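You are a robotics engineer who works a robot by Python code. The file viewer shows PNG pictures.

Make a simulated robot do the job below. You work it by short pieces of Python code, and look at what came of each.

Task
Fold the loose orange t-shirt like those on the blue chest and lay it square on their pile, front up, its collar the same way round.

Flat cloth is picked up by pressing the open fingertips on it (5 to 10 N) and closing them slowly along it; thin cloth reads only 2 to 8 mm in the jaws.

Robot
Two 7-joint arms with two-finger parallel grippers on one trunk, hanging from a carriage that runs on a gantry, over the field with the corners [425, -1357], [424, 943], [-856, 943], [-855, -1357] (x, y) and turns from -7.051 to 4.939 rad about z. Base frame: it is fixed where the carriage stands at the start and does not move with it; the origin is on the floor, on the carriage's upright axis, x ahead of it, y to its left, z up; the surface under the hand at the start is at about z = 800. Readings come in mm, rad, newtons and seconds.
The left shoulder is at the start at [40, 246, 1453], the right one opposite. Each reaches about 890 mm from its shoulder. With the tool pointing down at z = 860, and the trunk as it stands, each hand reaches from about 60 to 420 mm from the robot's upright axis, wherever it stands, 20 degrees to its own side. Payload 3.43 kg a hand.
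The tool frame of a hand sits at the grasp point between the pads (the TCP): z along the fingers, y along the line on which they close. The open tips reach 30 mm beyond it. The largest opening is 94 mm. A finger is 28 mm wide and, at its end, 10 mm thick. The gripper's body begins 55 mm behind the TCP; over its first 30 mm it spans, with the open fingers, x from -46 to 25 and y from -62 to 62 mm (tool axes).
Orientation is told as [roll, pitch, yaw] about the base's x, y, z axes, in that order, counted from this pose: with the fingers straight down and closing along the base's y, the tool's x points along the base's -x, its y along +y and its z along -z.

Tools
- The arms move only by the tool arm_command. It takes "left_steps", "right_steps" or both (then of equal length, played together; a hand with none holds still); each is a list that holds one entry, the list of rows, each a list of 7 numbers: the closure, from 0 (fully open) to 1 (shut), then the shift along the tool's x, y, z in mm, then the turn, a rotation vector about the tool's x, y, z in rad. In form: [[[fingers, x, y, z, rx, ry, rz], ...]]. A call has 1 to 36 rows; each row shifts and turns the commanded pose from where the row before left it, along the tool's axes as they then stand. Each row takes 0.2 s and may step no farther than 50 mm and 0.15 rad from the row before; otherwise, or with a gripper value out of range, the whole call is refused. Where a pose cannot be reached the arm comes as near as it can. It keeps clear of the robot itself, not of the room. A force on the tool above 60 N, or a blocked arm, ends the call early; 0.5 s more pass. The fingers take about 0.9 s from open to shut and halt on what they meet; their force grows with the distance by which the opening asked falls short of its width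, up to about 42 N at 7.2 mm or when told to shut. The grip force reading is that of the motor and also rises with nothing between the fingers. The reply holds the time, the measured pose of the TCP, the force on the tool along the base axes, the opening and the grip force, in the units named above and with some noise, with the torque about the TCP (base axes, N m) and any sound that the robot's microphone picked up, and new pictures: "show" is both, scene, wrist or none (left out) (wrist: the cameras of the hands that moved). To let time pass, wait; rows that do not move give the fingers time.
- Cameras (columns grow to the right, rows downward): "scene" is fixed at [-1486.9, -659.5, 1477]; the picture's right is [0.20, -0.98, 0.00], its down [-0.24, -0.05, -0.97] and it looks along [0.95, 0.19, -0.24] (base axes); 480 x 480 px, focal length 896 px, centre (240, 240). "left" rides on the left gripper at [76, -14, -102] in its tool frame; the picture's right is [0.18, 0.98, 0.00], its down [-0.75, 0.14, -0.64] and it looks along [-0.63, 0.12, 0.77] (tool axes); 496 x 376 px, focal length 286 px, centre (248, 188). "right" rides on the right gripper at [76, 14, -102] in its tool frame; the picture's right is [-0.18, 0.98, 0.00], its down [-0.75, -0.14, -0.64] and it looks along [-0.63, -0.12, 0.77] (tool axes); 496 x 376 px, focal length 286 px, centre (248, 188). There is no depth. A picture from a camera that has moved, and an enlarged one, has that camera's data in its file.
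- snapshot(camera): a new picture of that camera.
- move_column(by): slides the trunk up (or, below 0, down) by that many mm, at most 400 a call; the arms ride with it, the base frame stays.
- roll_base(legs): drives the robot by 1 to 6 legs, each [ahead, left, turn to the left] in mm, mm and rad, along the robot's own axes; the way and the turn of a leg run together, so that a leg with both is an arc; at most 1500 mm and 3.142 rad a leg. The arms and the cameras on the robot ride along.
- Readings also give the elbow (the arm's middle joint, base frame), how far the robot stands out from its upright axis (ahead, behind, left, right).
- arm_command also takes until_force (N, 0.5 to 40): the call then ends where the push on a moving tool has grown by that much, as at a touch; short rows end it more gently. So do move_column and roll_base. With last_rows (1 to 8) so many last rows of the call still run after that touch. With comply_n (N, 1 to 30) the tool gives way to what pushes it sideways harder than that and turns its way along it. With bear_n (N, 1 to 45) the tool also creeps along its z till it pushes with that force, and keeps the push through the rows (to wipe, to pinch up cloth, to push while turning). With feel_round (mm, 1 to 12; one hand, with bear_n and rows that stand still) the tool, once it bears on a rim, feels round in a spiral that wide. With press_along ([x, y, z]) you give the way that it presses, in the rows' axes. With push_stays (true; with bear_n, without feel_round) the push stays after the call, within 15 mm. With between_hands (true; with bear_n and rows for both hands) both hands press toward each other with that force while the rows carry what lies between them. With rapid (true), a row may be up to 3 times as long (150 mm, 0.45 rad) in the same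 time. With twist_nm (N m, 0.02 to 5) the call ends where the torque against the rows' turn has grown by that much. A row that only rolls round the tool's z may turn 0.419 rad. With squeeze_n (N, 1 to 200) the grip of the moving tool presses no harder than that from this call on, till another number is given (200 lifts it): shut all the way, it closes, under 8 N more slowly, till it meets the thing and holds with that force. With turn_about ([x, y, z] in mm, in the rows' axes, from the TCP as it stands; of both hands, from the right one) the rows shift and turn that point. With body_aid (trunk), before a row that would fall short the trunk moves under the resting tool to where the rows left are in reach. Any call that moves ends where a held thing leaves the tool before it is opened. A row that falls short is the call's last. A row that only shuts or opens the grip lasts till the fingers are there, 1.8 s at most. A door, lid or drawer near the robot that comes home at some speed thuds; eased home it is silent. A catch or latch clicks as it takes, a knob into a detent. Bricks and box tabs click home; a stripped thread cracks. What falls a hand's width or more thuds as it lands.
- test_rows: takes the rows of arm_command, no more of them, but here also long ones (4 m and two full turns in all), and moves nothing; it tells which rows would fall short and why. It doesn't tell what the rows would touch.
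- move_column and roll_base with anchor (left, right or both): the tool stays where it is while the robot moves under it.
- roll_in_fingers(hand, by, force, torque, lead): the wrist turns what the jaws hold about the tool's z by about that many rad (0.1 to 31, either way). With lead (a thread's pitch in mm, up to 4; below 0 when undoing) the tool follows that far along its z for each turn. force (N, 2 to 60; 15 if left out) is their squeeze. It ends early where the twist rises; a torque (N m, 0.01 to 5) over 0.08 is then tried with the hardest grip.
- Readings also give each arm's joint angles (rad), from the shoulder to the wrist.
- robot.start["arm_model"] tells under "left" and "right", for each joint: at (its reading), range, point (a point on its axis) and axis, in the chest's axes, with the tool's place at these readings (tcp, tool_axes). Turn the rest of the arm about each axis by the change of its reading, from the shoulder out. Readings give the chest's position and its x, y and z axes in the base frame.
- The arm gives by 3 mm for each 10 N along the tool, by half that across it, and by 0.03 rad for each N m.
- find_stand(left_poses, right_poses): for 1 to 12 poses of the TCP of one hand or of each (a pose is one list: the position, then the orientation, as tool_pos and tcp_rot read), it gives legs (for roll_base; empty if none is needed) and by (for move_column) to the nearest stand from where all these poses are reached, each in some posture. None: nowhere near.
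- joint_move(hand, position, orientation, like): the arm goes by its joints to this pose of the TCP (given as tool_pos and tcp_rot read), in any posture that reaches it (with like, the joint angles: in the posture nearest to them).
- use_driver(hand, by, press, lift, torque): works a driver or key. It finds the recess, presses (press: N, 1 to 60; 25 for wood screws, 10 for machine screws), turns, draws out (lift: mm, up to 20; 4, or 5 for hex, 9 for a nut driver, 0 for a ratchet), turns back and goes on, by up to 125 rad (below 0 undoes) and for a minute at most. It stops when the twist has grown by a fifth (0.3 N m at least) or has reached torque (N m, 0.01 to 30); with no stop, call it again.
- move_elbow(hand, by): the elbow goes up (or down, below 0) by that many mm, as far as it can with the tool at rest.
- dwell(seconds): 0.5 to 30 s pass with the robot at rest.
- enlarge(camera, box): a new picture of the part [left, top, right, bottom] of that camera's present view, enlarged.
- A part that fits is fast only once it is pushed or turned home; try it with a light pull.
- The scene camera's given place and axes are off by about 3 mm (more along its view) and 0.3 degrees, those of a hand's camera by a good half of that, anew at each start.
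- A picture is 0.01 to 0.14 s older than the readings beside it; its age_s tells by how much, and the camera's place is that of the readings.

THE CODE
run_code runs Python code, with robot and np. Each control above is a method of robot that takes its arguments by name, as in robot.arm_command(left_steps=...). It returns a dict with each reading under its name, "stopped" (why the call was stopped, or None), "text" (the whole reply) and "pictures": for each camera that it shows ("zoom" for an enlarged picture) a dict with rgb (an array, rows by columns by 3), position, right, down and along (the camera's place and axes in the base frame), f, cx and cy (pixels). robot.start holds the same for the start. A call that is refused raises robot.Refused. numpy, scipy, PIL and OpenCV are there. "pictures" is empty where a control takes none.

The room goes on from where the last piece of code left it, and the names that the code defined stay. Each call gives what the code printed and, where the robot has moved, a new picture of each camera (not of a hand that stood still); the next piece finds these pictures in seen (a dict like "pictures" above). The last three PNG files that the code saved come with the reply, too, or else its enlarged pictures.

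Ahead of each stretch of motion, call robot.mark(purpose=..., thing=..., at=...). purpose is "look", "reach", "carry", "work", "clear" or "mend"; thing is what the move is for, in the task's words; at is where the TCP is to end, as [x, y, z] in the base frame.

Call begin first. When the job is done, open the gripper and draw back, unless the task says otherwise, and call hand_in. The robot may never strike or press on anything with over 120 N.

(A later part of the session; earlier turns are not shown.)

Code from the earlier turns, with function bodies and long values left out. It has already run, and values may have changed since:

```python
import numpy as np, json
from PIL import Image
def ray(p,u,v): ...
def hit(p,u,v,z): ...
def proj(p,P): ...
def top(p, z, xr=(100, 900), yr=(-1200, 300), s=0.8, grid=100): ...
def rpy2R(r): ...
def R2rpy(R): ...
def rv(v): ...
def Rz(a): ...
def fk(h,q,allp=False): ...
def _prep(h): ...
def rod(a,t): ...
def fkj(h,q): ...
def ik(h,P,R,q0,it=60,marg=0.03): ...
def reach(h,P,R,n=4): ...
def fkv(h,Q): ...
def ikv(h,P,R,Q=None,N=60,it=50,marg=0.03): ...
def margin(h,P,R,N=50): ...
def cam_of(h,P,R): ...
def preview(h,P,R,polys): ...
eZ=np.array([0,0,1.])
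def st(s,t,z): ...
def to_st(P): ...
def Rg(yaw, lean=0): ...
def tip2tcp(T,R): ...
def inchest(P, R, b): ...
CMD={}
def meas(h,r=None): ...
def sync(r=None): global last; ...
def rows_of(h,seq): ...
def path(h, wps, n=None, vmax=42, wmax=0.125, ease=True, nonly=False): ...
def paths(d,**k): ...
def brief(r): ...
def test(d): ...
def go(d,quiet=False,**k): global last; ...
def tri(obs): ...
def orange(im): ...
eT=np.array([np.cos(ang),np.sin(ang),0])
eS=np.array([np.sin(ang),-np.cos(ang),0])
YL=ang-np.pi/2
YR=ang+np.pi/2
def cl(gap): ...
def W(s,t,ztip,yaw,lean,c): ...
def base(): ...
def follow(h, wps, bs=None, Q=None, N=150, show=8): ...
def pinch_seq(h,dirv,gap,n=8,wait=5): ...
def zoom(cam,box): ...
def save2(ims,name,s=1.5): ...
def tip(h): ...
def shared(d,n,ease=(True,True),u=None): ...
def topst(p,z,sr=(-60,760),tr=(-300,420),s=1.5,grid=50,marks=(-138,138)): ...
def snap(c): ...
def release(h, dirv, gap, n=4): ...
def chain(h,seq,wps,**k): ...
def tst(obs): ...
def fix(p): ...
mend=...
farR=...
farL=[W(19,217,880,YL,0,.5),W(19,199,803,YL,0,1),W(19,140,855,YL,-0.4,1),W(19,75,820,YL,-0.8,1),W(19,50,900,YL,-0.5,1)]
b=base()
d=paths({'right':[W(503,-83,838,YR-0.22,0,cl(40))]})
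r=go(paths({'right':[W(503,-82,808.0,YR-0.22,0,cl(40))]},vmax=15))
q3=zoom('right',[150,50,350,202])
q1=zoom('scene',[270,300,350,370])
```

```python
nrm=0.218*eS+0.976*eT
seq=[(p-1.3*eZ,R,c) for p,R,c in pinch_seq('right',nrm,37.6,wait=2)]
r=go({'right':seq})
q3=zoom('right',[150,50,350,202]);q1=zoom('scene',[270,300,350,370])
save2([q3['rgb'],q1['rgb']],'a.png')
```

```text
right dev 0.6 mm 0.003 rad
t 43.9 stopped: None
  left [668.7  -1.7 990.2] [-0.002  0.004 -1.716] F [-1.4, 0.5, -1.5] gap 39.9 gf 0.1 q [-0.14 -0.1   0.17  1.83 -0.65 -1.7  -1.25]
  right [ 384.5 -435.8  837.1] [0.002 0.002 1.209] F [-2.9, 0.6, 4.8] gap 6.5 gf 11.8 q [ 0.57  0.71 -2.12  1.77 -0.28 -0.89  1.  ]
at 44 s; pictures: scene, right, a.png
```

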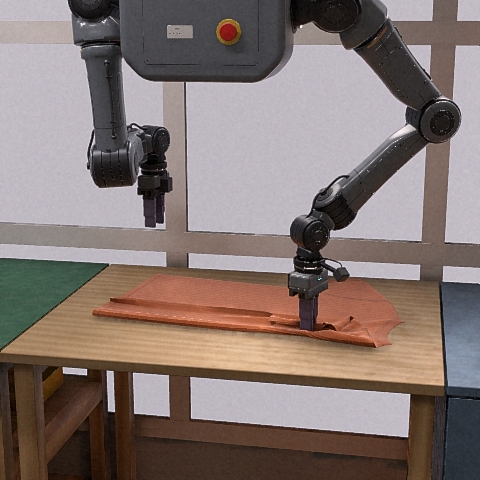

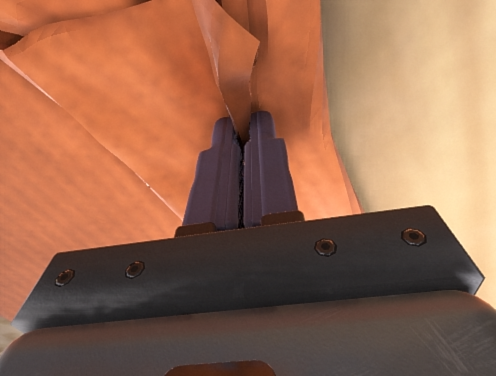

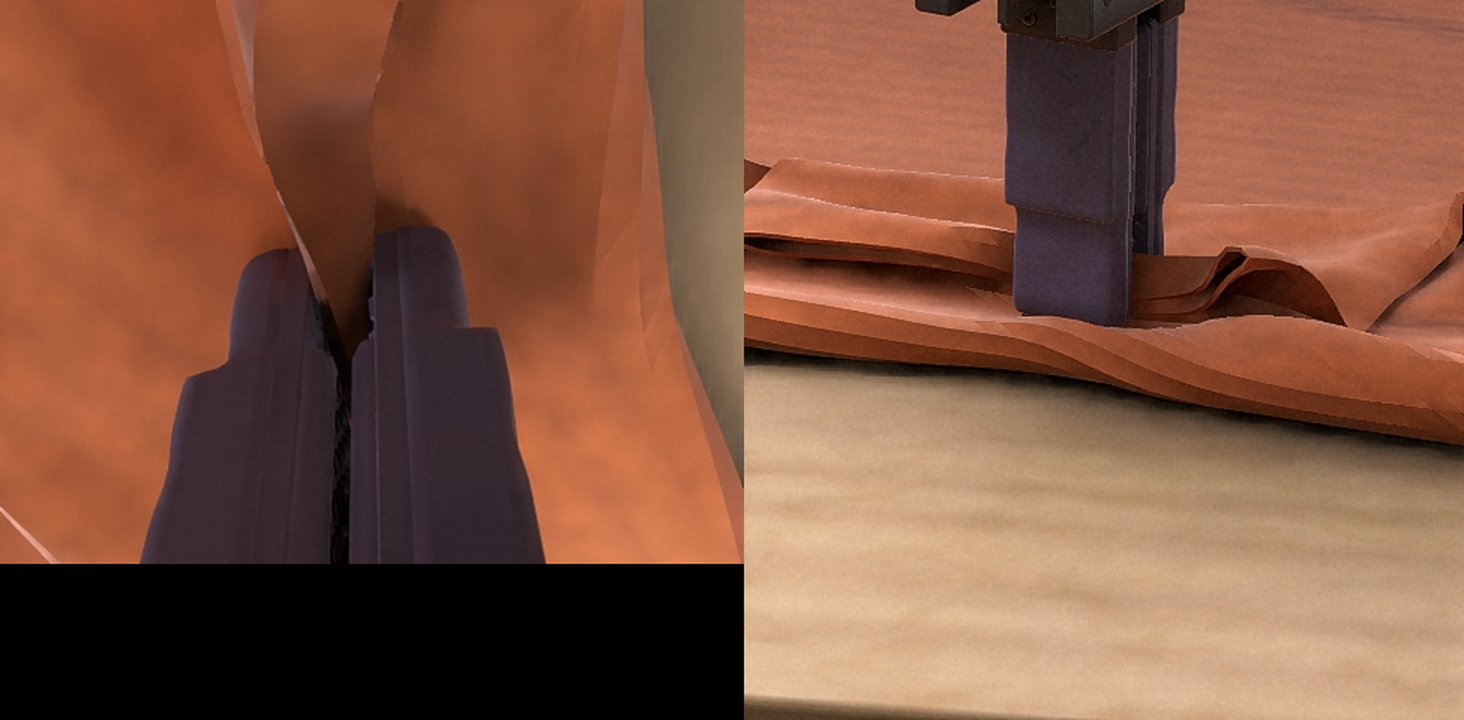

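```python
P,R=CMD['right']
r=go(paths({'right':[(P+22*eZ+5*nrm,R,1)]},vmax=12))
q3=zoom('right',[150,50,350,202]);q1=zoom('scene',[260,290,360,370])
save2([q3['rgb'],q1['rgb']],'a.png')
```

```text
right dev 0.4 mm 0.003 rad
t 45.0 stopped: None
  left [668.9  -1.8 990.4] [-0.002  0.004 -1.716] F [-1.8, 0.5, -1.6] gap 39.9 gf 0.0 q [-0.14 -0.1   0.17  1.83 -0.65 -1.7  -1.25]
  right [ 389.4 -437.8  858.3] [0.002 0.002 1.209] F [-1.1, -0.6, 0.1] gap 6.5 gf 11.4 q [ 0.59  0.75 -2.1   1.85 -0.33 -0.92  1.01]
at 45 s; pictures: scene, right, a.png
```

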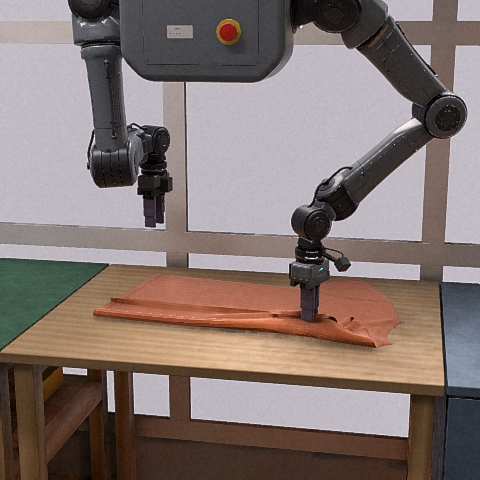

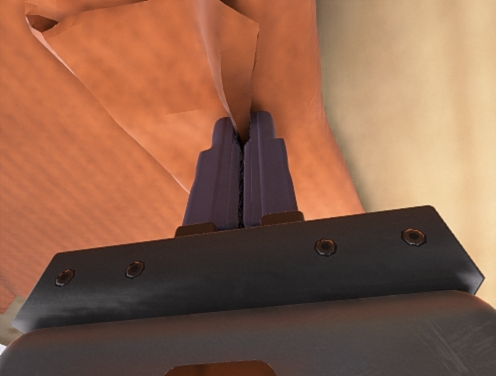

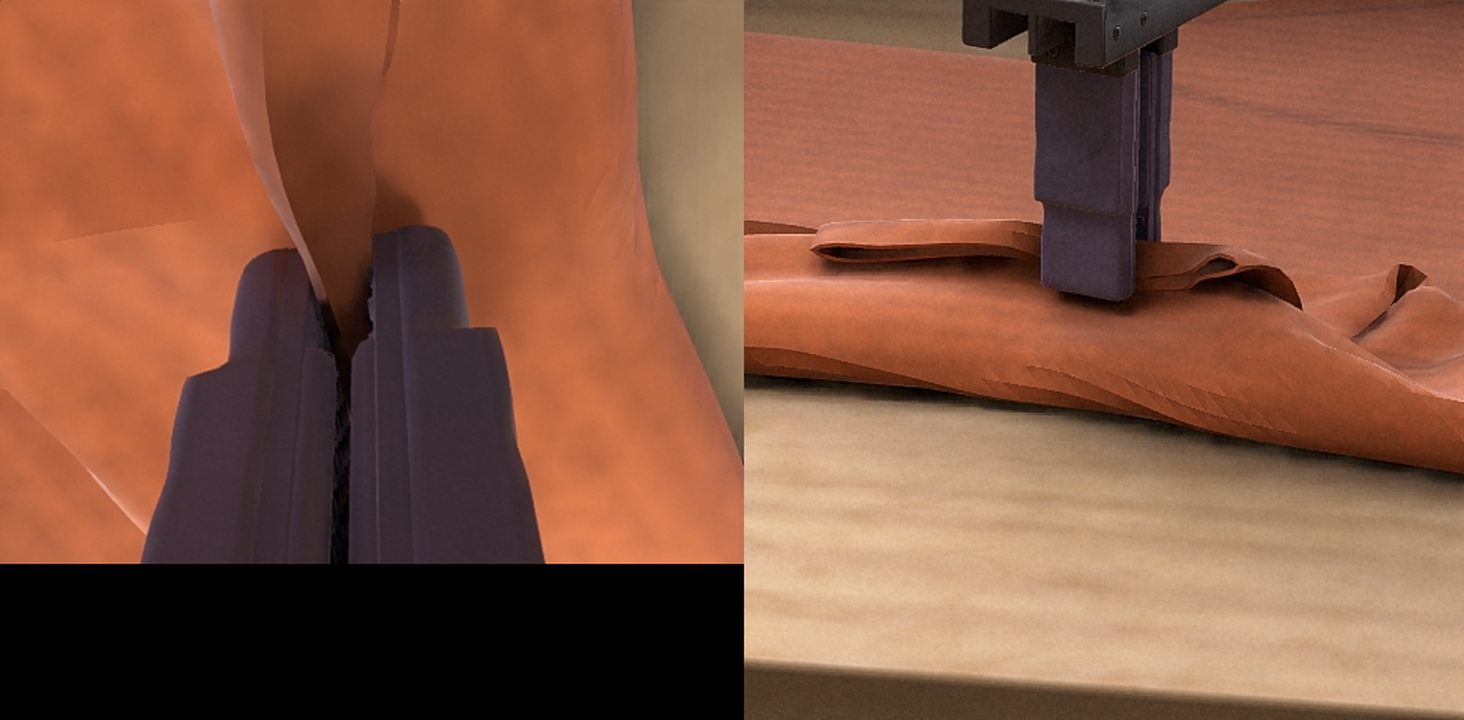

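```python
yw=YR-0.22
seq=path('right',[W(504,-80,810,yw,0,1)],vmax=12)
seq+=[W(504,-80,810,yw,0,cl(14))]*3+[W(504,-80,813,yw,0,cl(14)),W(504,-80,816,yw,0,cl(14))]
r=go({'right':seq})
q3=zoom('right',[150,50,350,202]);q1=zoom('scene',[270,300,350,370])
save2([q3['rgb'],q1['rgb']],'a.png')
```

```text
right dev 0.7 mm 0.002 rad
t 52.3 stopped: None
  left [668.8  -1.7 990.2] [-0.002  0.004 -1.716] F [-1.3, 0.0, -1.4] gap 39.9 gf 0.1 q [-0.14 -0.1   0.17  1.82 -0.65 -1.7  -1.25]
  right [ 372.  -431.9  845.7] [0.    0.002 1.209] F [-0.7, -0.9, -0.7] gap 13.7 gf 0.2 q [ 0.56  0.71 -2.14  1.81 -0.26 -0.93  1.  ]
at 52 s; pictures: scene, right, a.png
```

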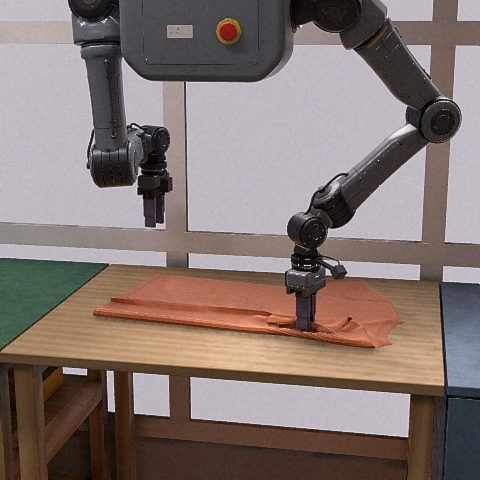

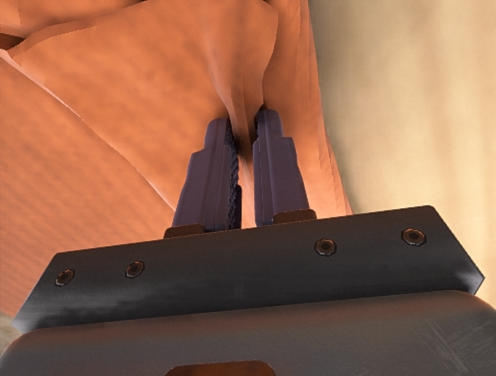

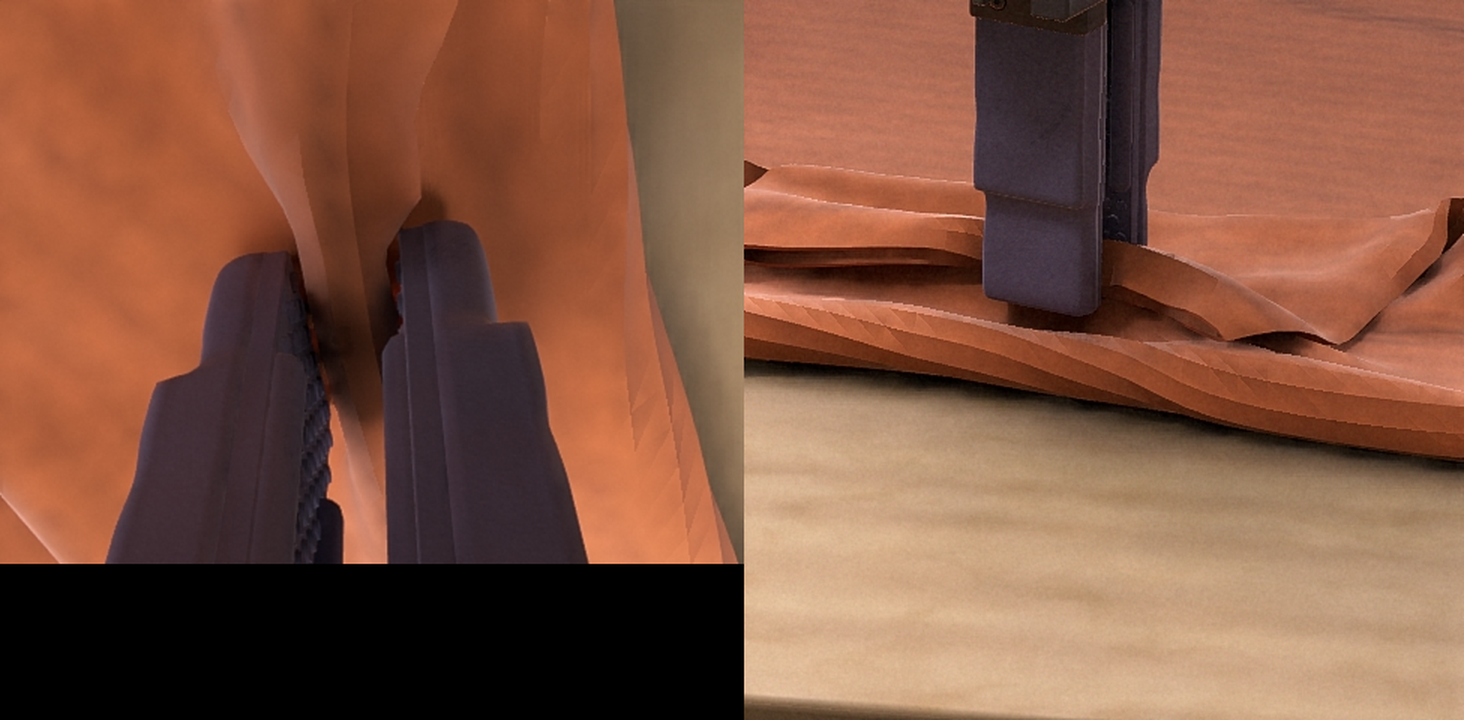

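```python
seq=[W(504,-80,816.5,yw,0,cl(7)),W(504,-80,816.5,yw,0,1),W(504,-80,816.5,yw,0,1)]
seq=chain('right',seq,[W(505,-68,840,yw,0.1,1)],vmax=14)
r=go({'right':seq})
q3=zoom('right',[150,50,350,202]);q1=zoom('scene',[260,290,360,370])
save2([q3['rgb'],q1['rgb']],'a.png')
```

```text
right dev 0.9 mm 0.004 rad
t 55.1 stopped: None
  left [669.   -1.7 990.3] [-0.002  0.004 -1.716] F [-1.0, 0.6, -2.0] gap 39.9 gf 0.1 q [-0.14 -0.1   0.17  1.82 -0.65 -1.7  -1.25]
  right [ 386.6 -435.4  869.8] [0.1   0.024 1.211] F [-0.6, 0.5, -0.9] gap 4.6 gf 41.3 q [ 0.59  0.77 -2.01  1.87 -0.54 -0.84  1.13]
at 55 s; pictures: scene, right, a.png
```

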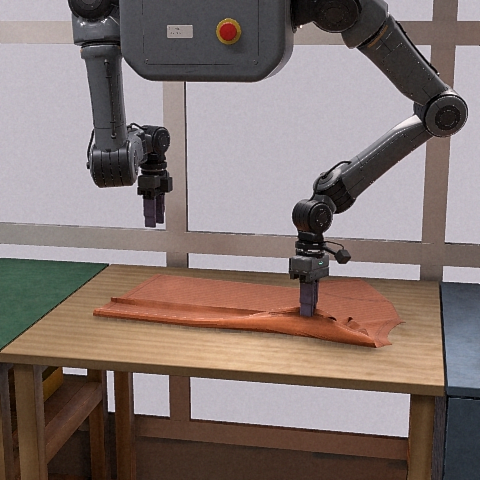

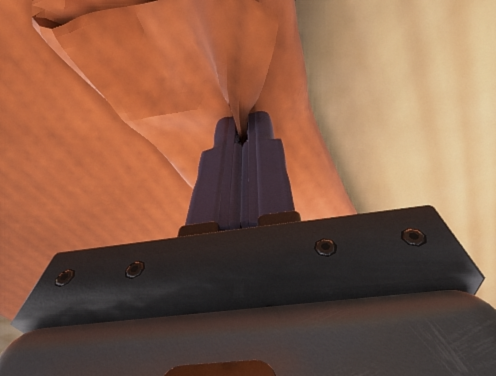

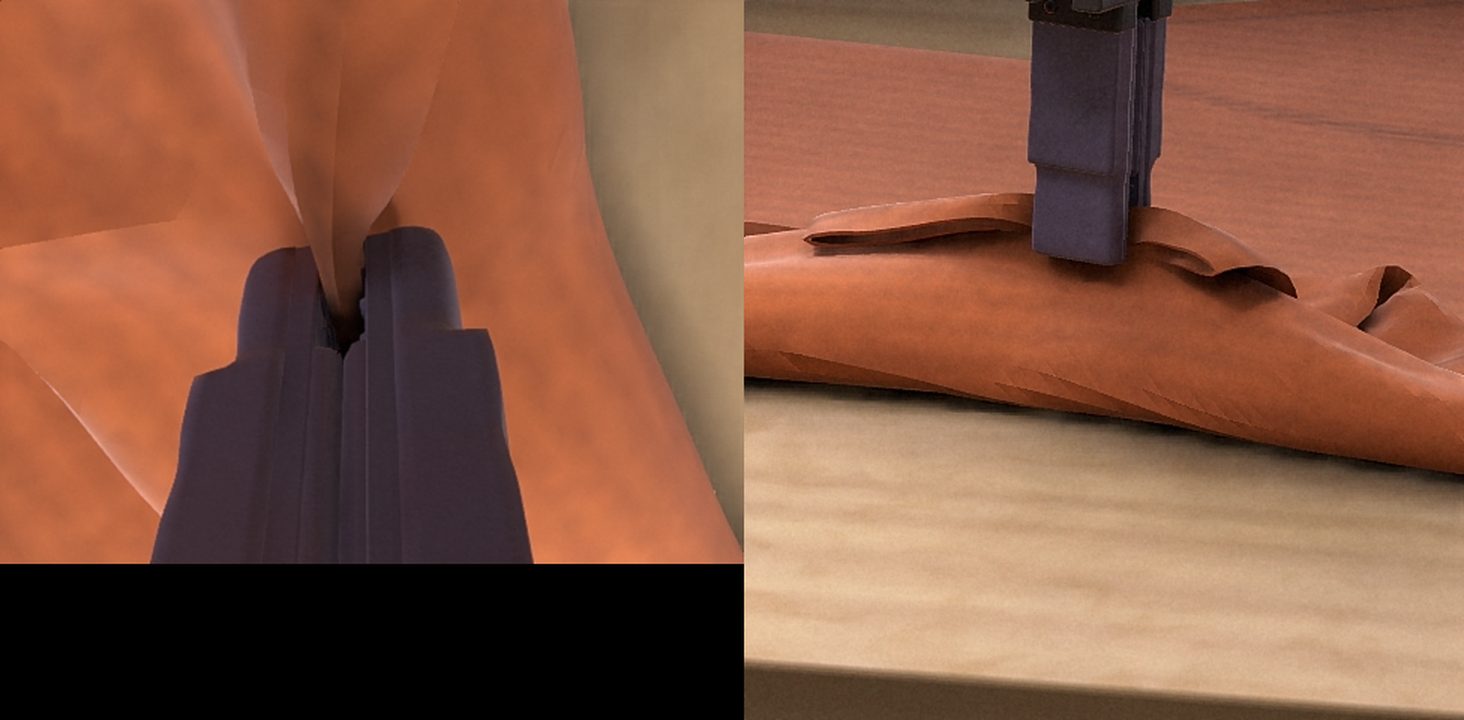

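```python
q3=zoom('right',[200,80,282,162]);q1=zoom('scene',[270,280,350,360])
save2([q3['rgb']],'a.png',2);save2([q1['rgb']],'b.png',2.5)
```

```text
at 55 s; pictures: a.png, b.png
```

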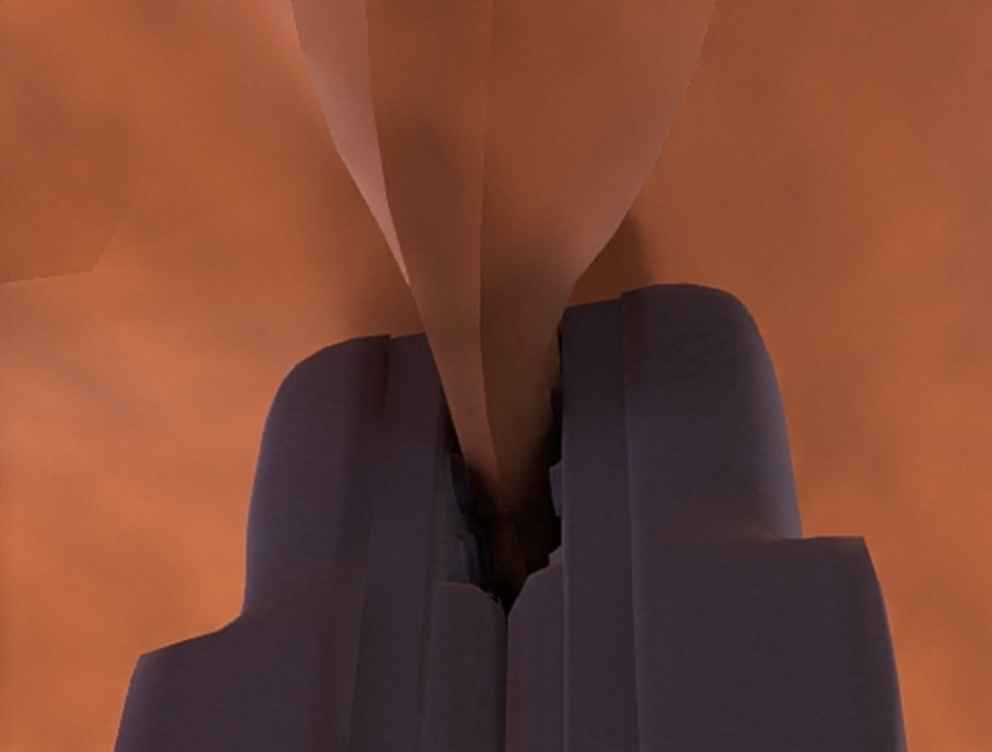

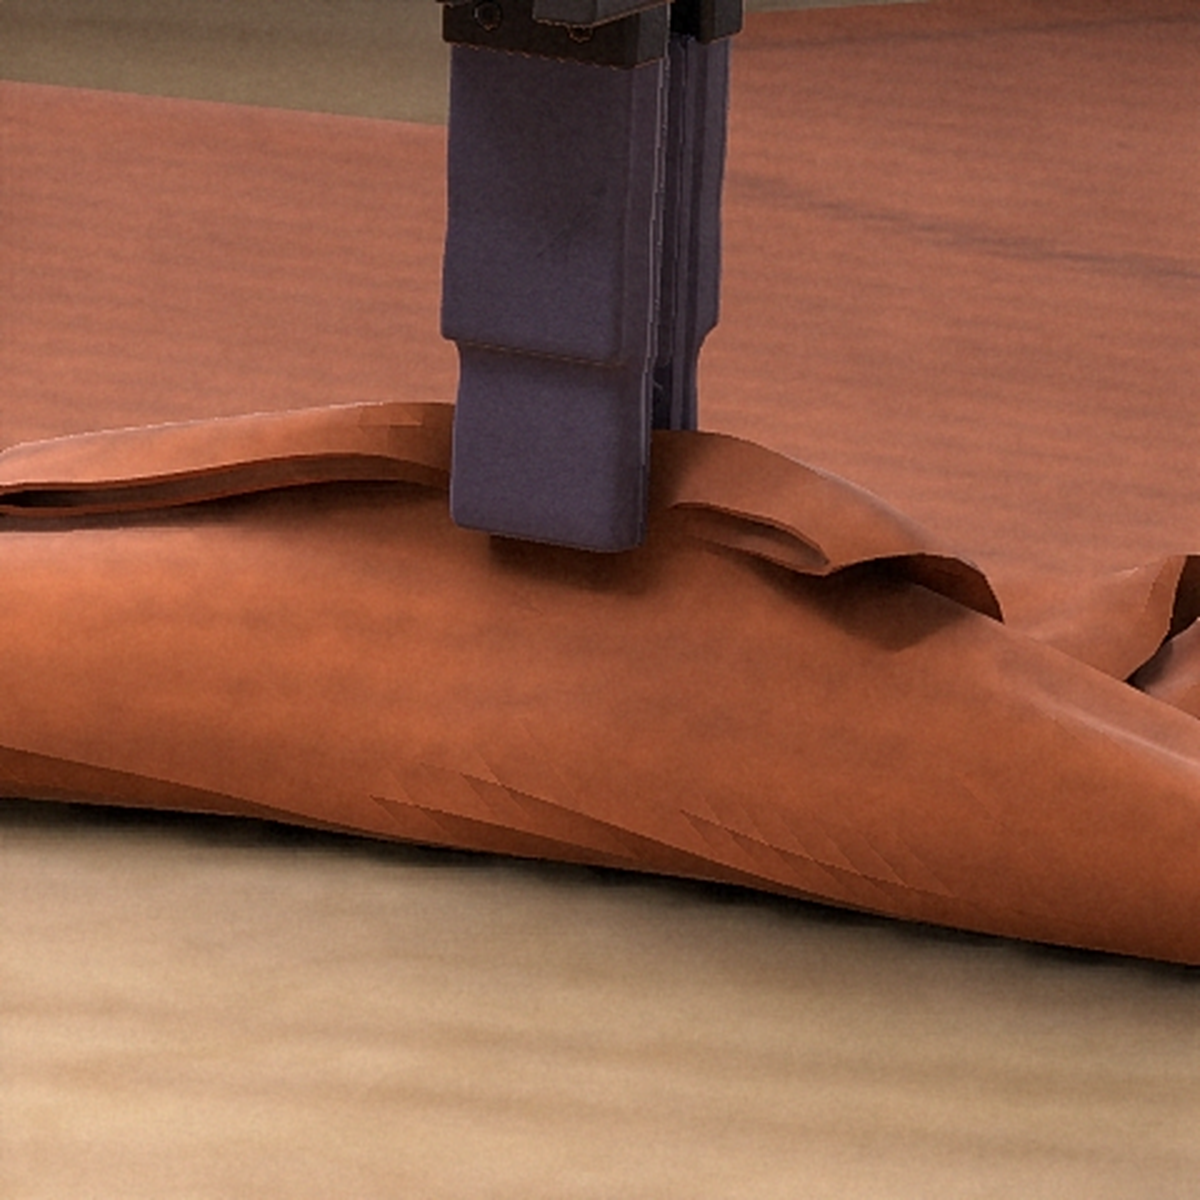

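```python
seq=[W(504.5,-72,841,yw,0.1,1),W(504,-77,842,yw,0.1,cl(10))]+[W(504,-77,842,yw,0.1,cl(10))]*2
r=go({'right':seq})
q3=zoom('right',[150,50,350,202]);q1=zoom('scene',[270,280,350,360])
save2([q3['rgb'],q1['rgb']],'a.png')
```

```text
right dev 0.8 mm 0.003 rad
t 56.3 stopped: None
  left [668.9  -1.7 990.3] [-0.002  0.004 -1.716] F [-0.9, 0.3, -2.0] gap 39.9 gf 0.1 q [-0.14 -0.1   0.17  1.82 -0.65 -1.7  -1.25]
  right [ 377.7 -433.   871.6] [0.098 0.024 1.211] F [-1.4, 0.7, 0.7] gap 9.1 gf 0.1 q [ 0.58  0.76 -2.02  1.88 -0.53 -0.86  1.13]
at 57 s; pictures: scene, right, a.png
```

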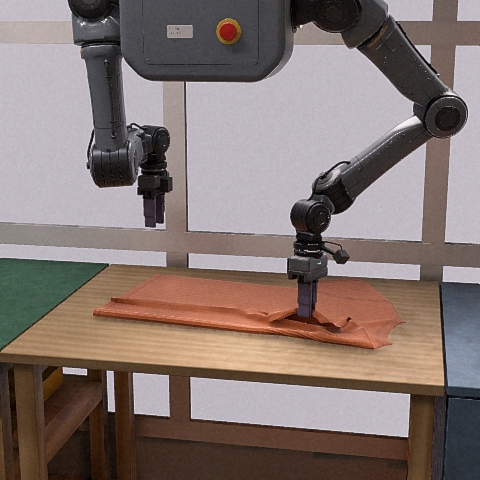

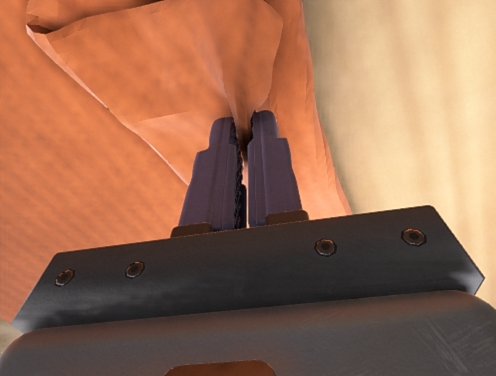

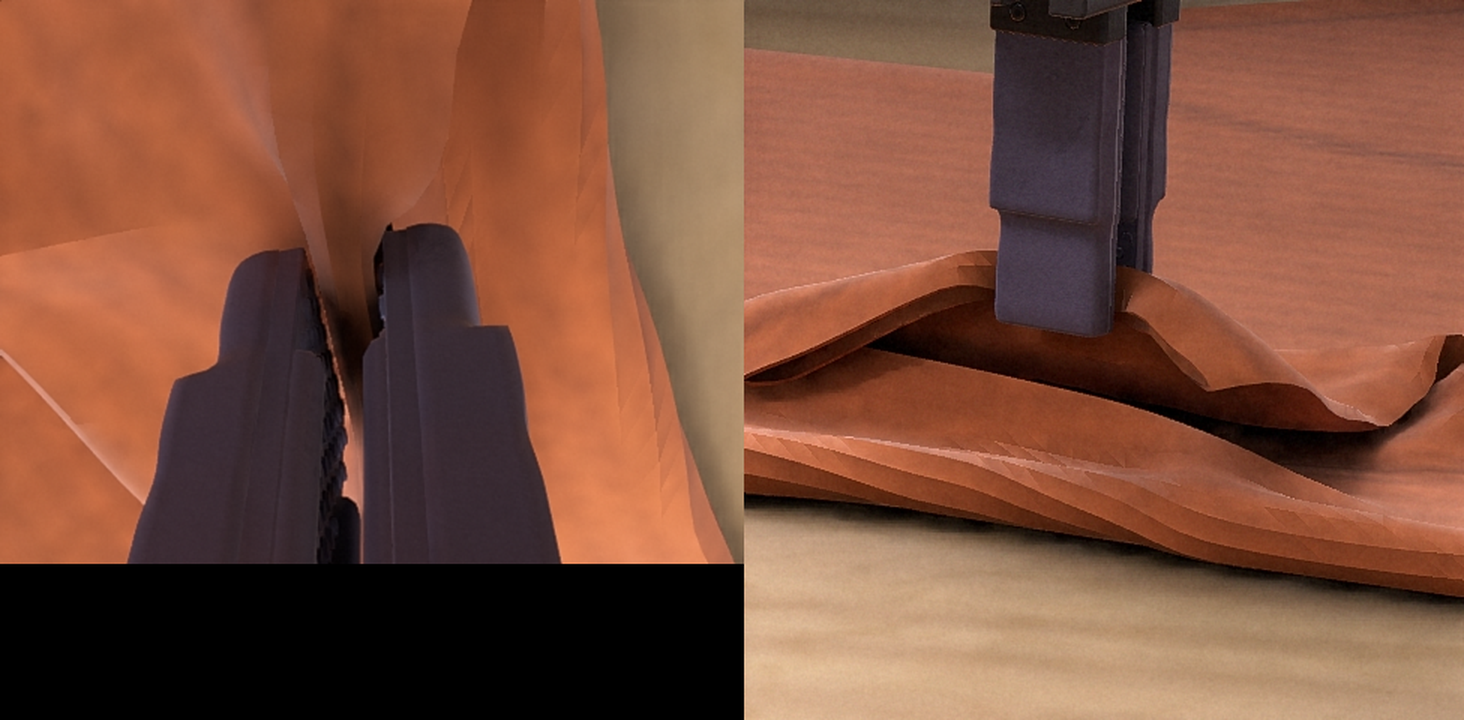

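```python
def W2(s,t,z,yaw,lean,dl,c):
    R=Rz(dl)@Rg(yaw,lean);return (tip2tcp(st(s,t,z),R),R,c)
seq=[(CMD['right'][0],CMD['right'][1],1)]*2
seq=chain('right',seq,[W2(503,-30,876,YR,.25,-.05,1),W2(498,20,864,YR,.55,.28,1),W2(494,58,820,YR,.8,.5,1)],vmax=22,wmax=0.11)
if 'every row' in test({'right':seq})['text']:
    r=go({'right':seq})
    save2([zoom('scene',[50,260,230,400])['rgb'],zoom('scene',[230,260,410,400])['rgb']],'b.png')
```

```text
every row is in reach
right dev 0.9 mm 0.005 rad
t 60.8 stopped: None
  left [668.9  -1.8 990.3] [-0.002  0.004 -1.716] F [-2.2, 0.5, -1.8] gap 39.9 gf 0.1 q [-0.14 -0.1   0.17  1.82 -0.65 -1.7  -1.25]
  right [ 530.5 -434.   840.8] [0.796 0.002 1.93 ] F [0.0, 0.8, 0.3] gap 3.8 gf 42.2 q [ 0.81 -0.   -2.23  0.61 -1.33  0.33  0.41]
at 61 s; pictures: scene, right, b.png
```

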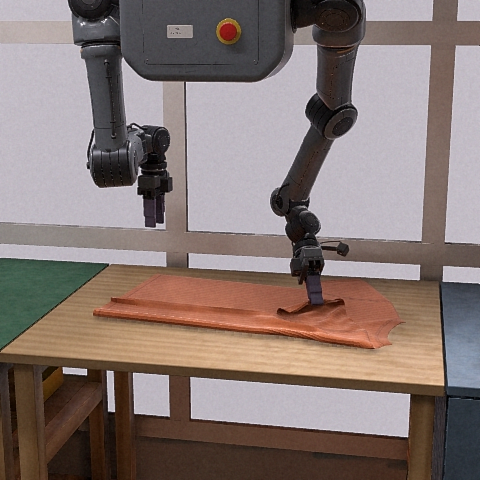

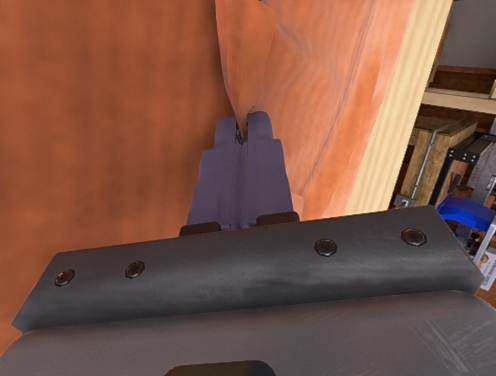

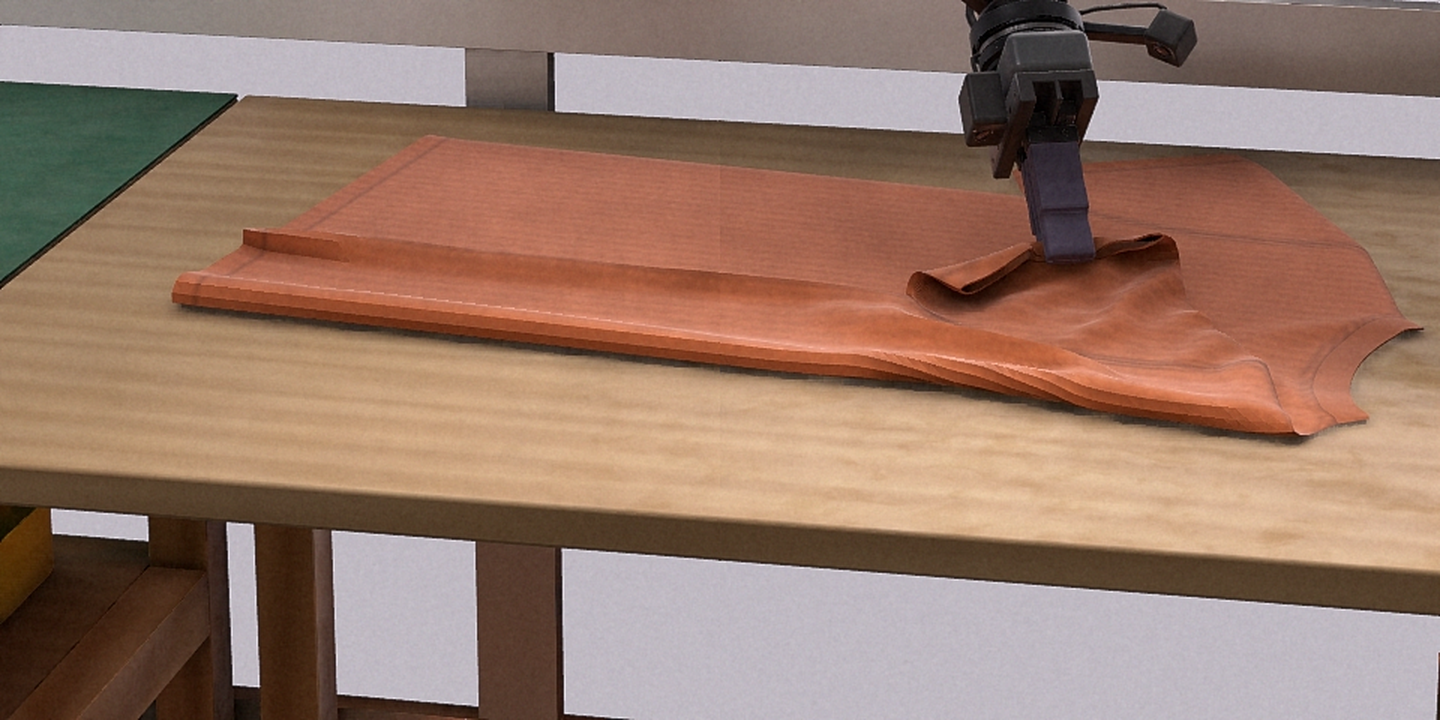

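```python
r=go({'right':path('right',[W2(493,77,817,YR,.8,.5,1)],vmax=10)})
def scn():
    a=zoom('scene',[50,260,230,400]);b=zoom('scene',[230,260,410,400]);save2([a['rgb'],b['rgb']],'b.png');return fix(a),fix(b)
a,b=scn()
A=topst(a,806,(-40,740),(-220,420),1.3);B=topst(b,806,(-40,740),(-220,420),1.3)
Image.fromarray(np.maximum(A,B)).save('a.png')
```

```text
right dev 0.3 mm 0.005 rad
t 62.4 stopped: None
  left [668.7  -1.7 990.3] [-0.002  0.004 -1.716] F [-1.8, 1.0, -1.4] gap 39.9 gf 0.0 q [-0.14 -0.09  0.17  1.82 -0.65 -1.69 -1.25]
  right [ 548.5 -435.5  837.6] [0.796 0.002 1.93 ] F [0.3, 0.9, -0.2] gap 3.8 gf 42.0 q [ 0.78 -0.12 -2.45  0.42 -1.3   0.57  0.36]
at 63 s; pictures: scene, right, b.png, a.png
```

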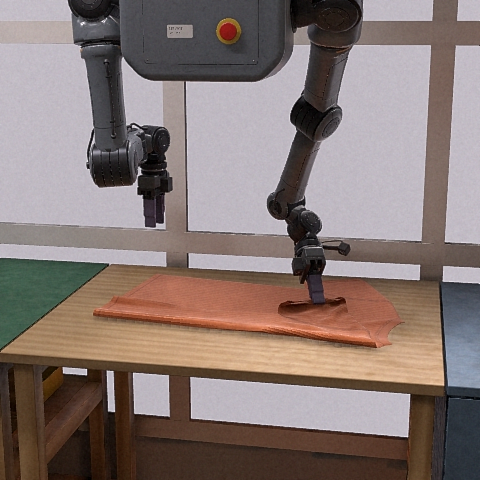

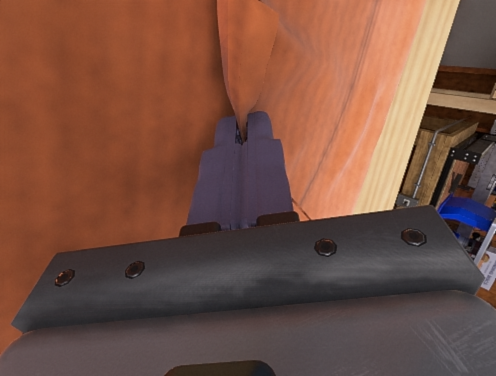

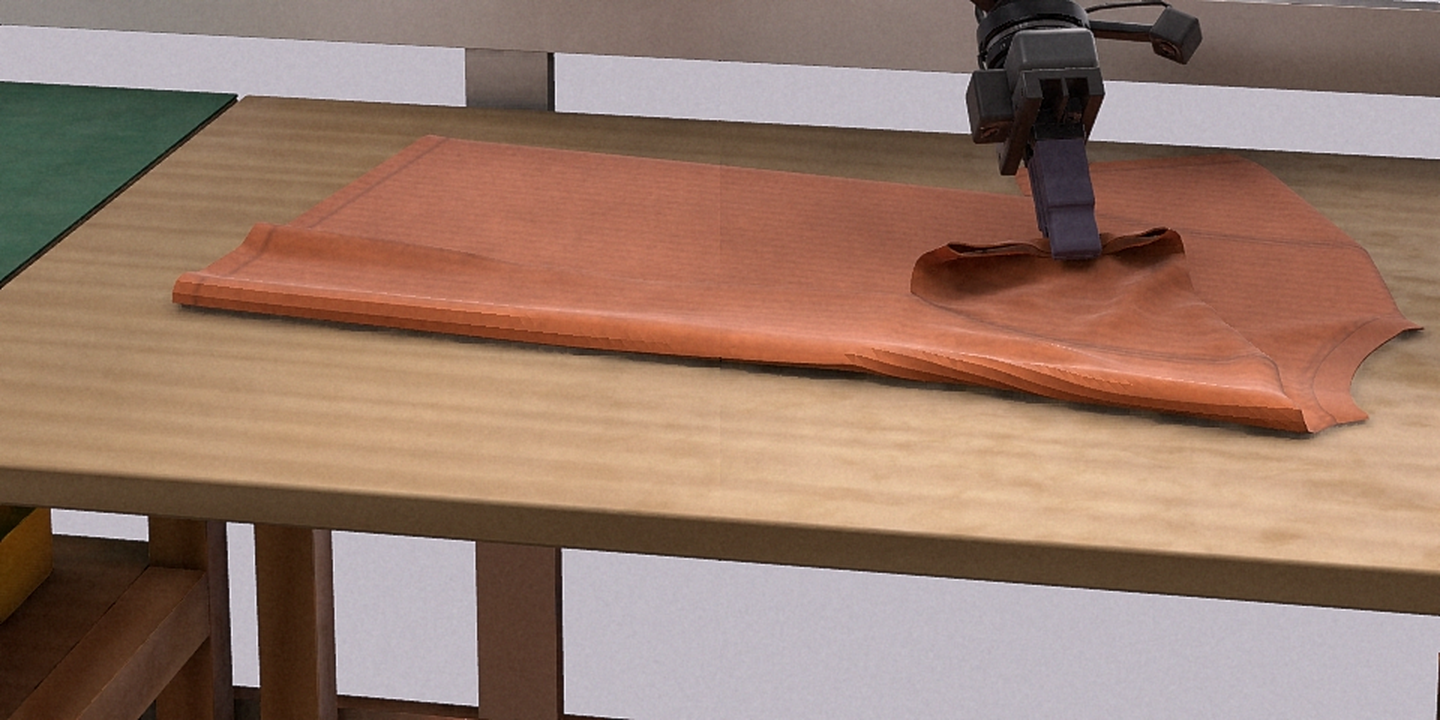

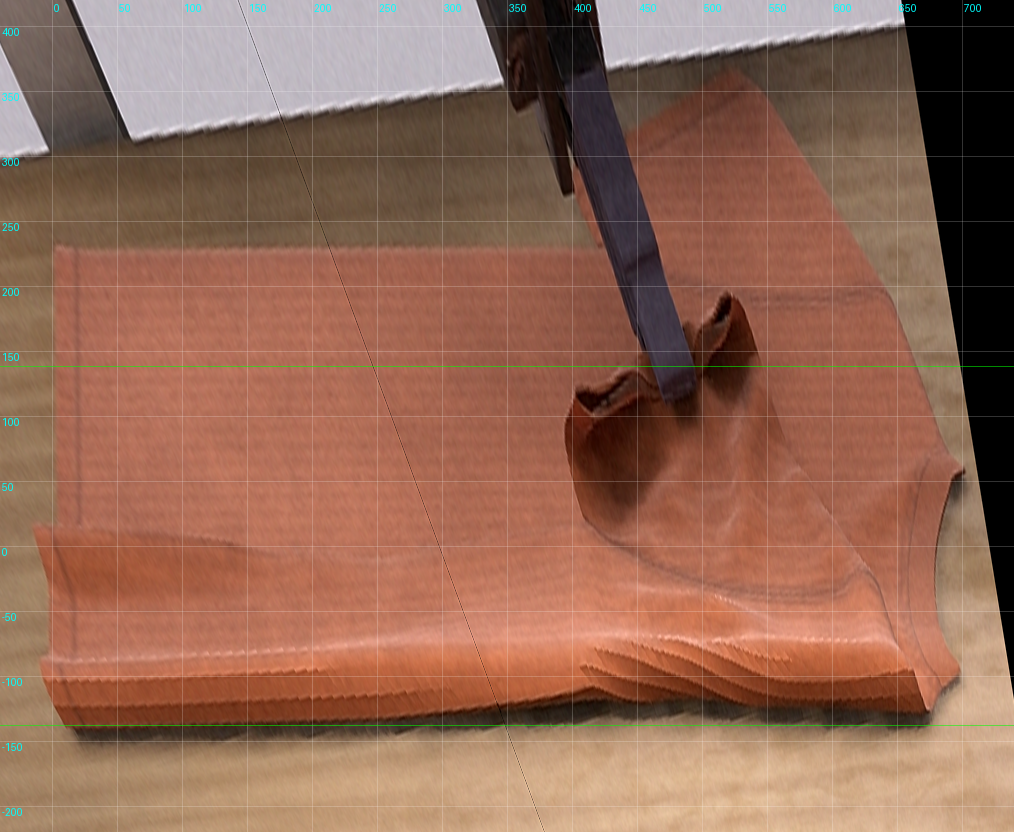

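```python
seq=path('right',[W2(494,68,816,YR,.8,.5,1)],vmax=10,ease=False)
sv=CMD['right'];CMD['right']=seq[-1][:2];seq+=release('right',-eT,36);CMD['right']=sv
seq=chain('right',seq,[W2(488,85,850,YR,.6,.5,cl(36)),W2(540,130,980,YR,0,0,cl(40))],vmax=36)
robot.mark(purpose='clear',thing='near sleeve of the orange t-shirt',at=seq[-1][0].round().tolist())
if 'every row' in test({'right':seq})['text']:
    r=go({'right':seq})
    a,b=scn()
    save2([topst(snap('left'),806,(-40,330),(-220,420),1.3),topst(snap('right'),806,(200,740),(-220,420),1.3)],'a.png',1)
```

```text
every row is in reach
right dev 0.7 mm 0.004 rad
t 66.8 stopped: None
  left [668.8  -1.9 990.2] [-0.002  0.004 -1.716] F [1.0, 0.0, -0.1] gap 39.9 gf 0.2 q [-0.14 -0.1   0.17  1.82 -0.65 -1.69 -1.25]
  right [ 574.7 -497.4 1010.3] [-0.002  0.     1.431] F [-0.5, 0.8, 0.0] gap 38.8 gf 0.1 q [ 1.11  0.99 -1.93  2.09 -1.   -0.57  1.13]
at 67 s; pictures: scene, right, b.png, a.png
```

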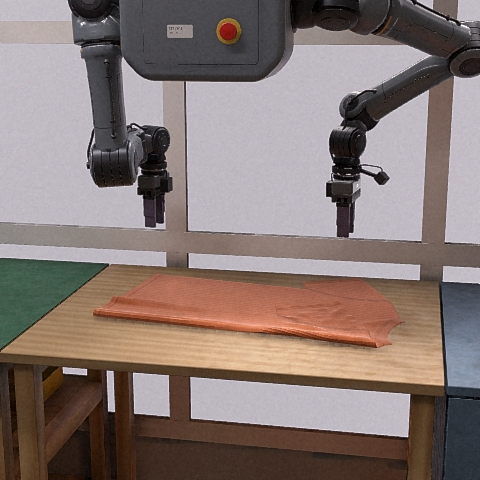

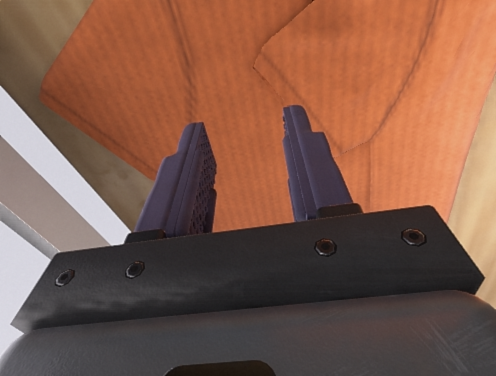

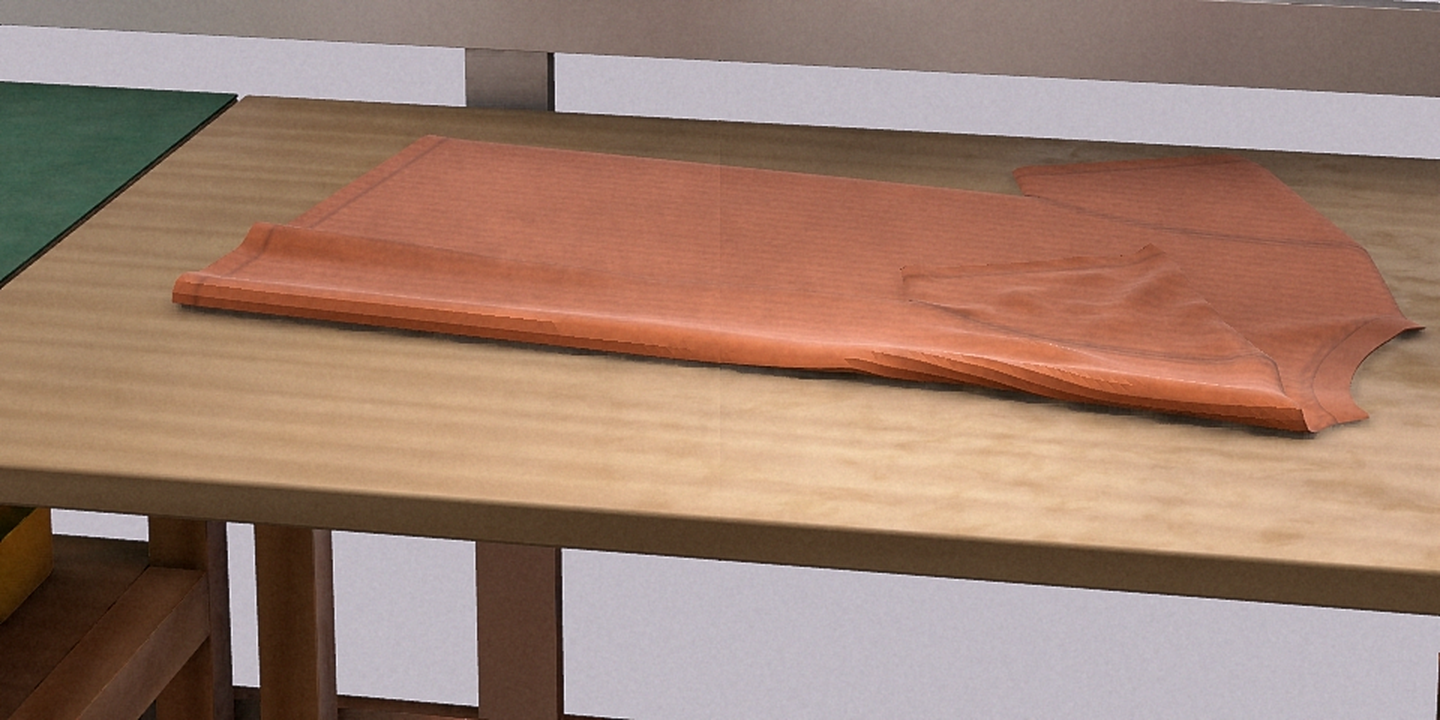

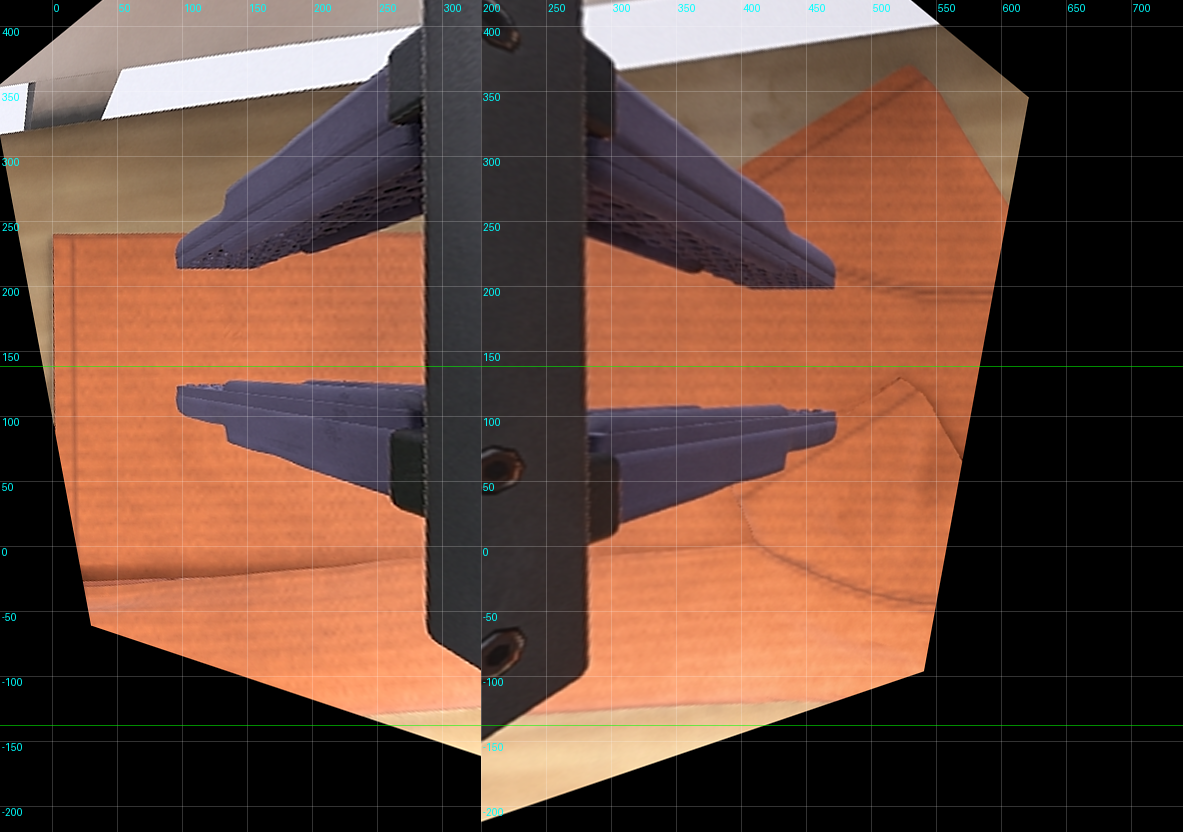

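```python
d=paths({'left':[W(18,219,850,YL,0,cl(34)),W(18,219,812,YL,0,cl(34))],'right':[W(527,339,850,YR,0,cl(34)),W(527,339,812,YR,0,cl(34))]},vmax=34)
robot.mark(purpose='reach',thing='far sleeve and hem corner of the orange t-shirt',at=d['right'][-1][0].round().tolist())
if 'every row' in test(d)['text']:
    r=go(d)
    print(to_st(tip('left')),to_st(tip('right')))
    save2([topst(snap('left'),803,(-40,120),(140,300),4,grid=20),topst(snap('right'),803,(450,610),(260,420),4,grid=20)],'a.png',1)
```

```text
every row is in reach
left dev 0.3 mm 0.004 rad
right dev 1.2 mm 0.007 rad
t 69.4 stopped: None
  left [736.7   6.7 842.1] [-0.002 -0.003 -1.716] F [1.5, 0.9, -0.3] gap 33.8 gf 0.1 q [ 0.16  0.14 -0.13  1.08 -0.44 -1.19 -1.19]
  right [ 783.4 -514.8  842.7] [ 0.    -0.004  1.433] F [0.2, -0.8, -0.8] gap 34.6 gf 0.0 q [ 0.96  0.38 -1.93  0.76 -0.76 -0.01  0.63]
[ 18. 219. 812.] [527. 339. 812.]
at 69 s; pictures: scene, right, left, a.png
```

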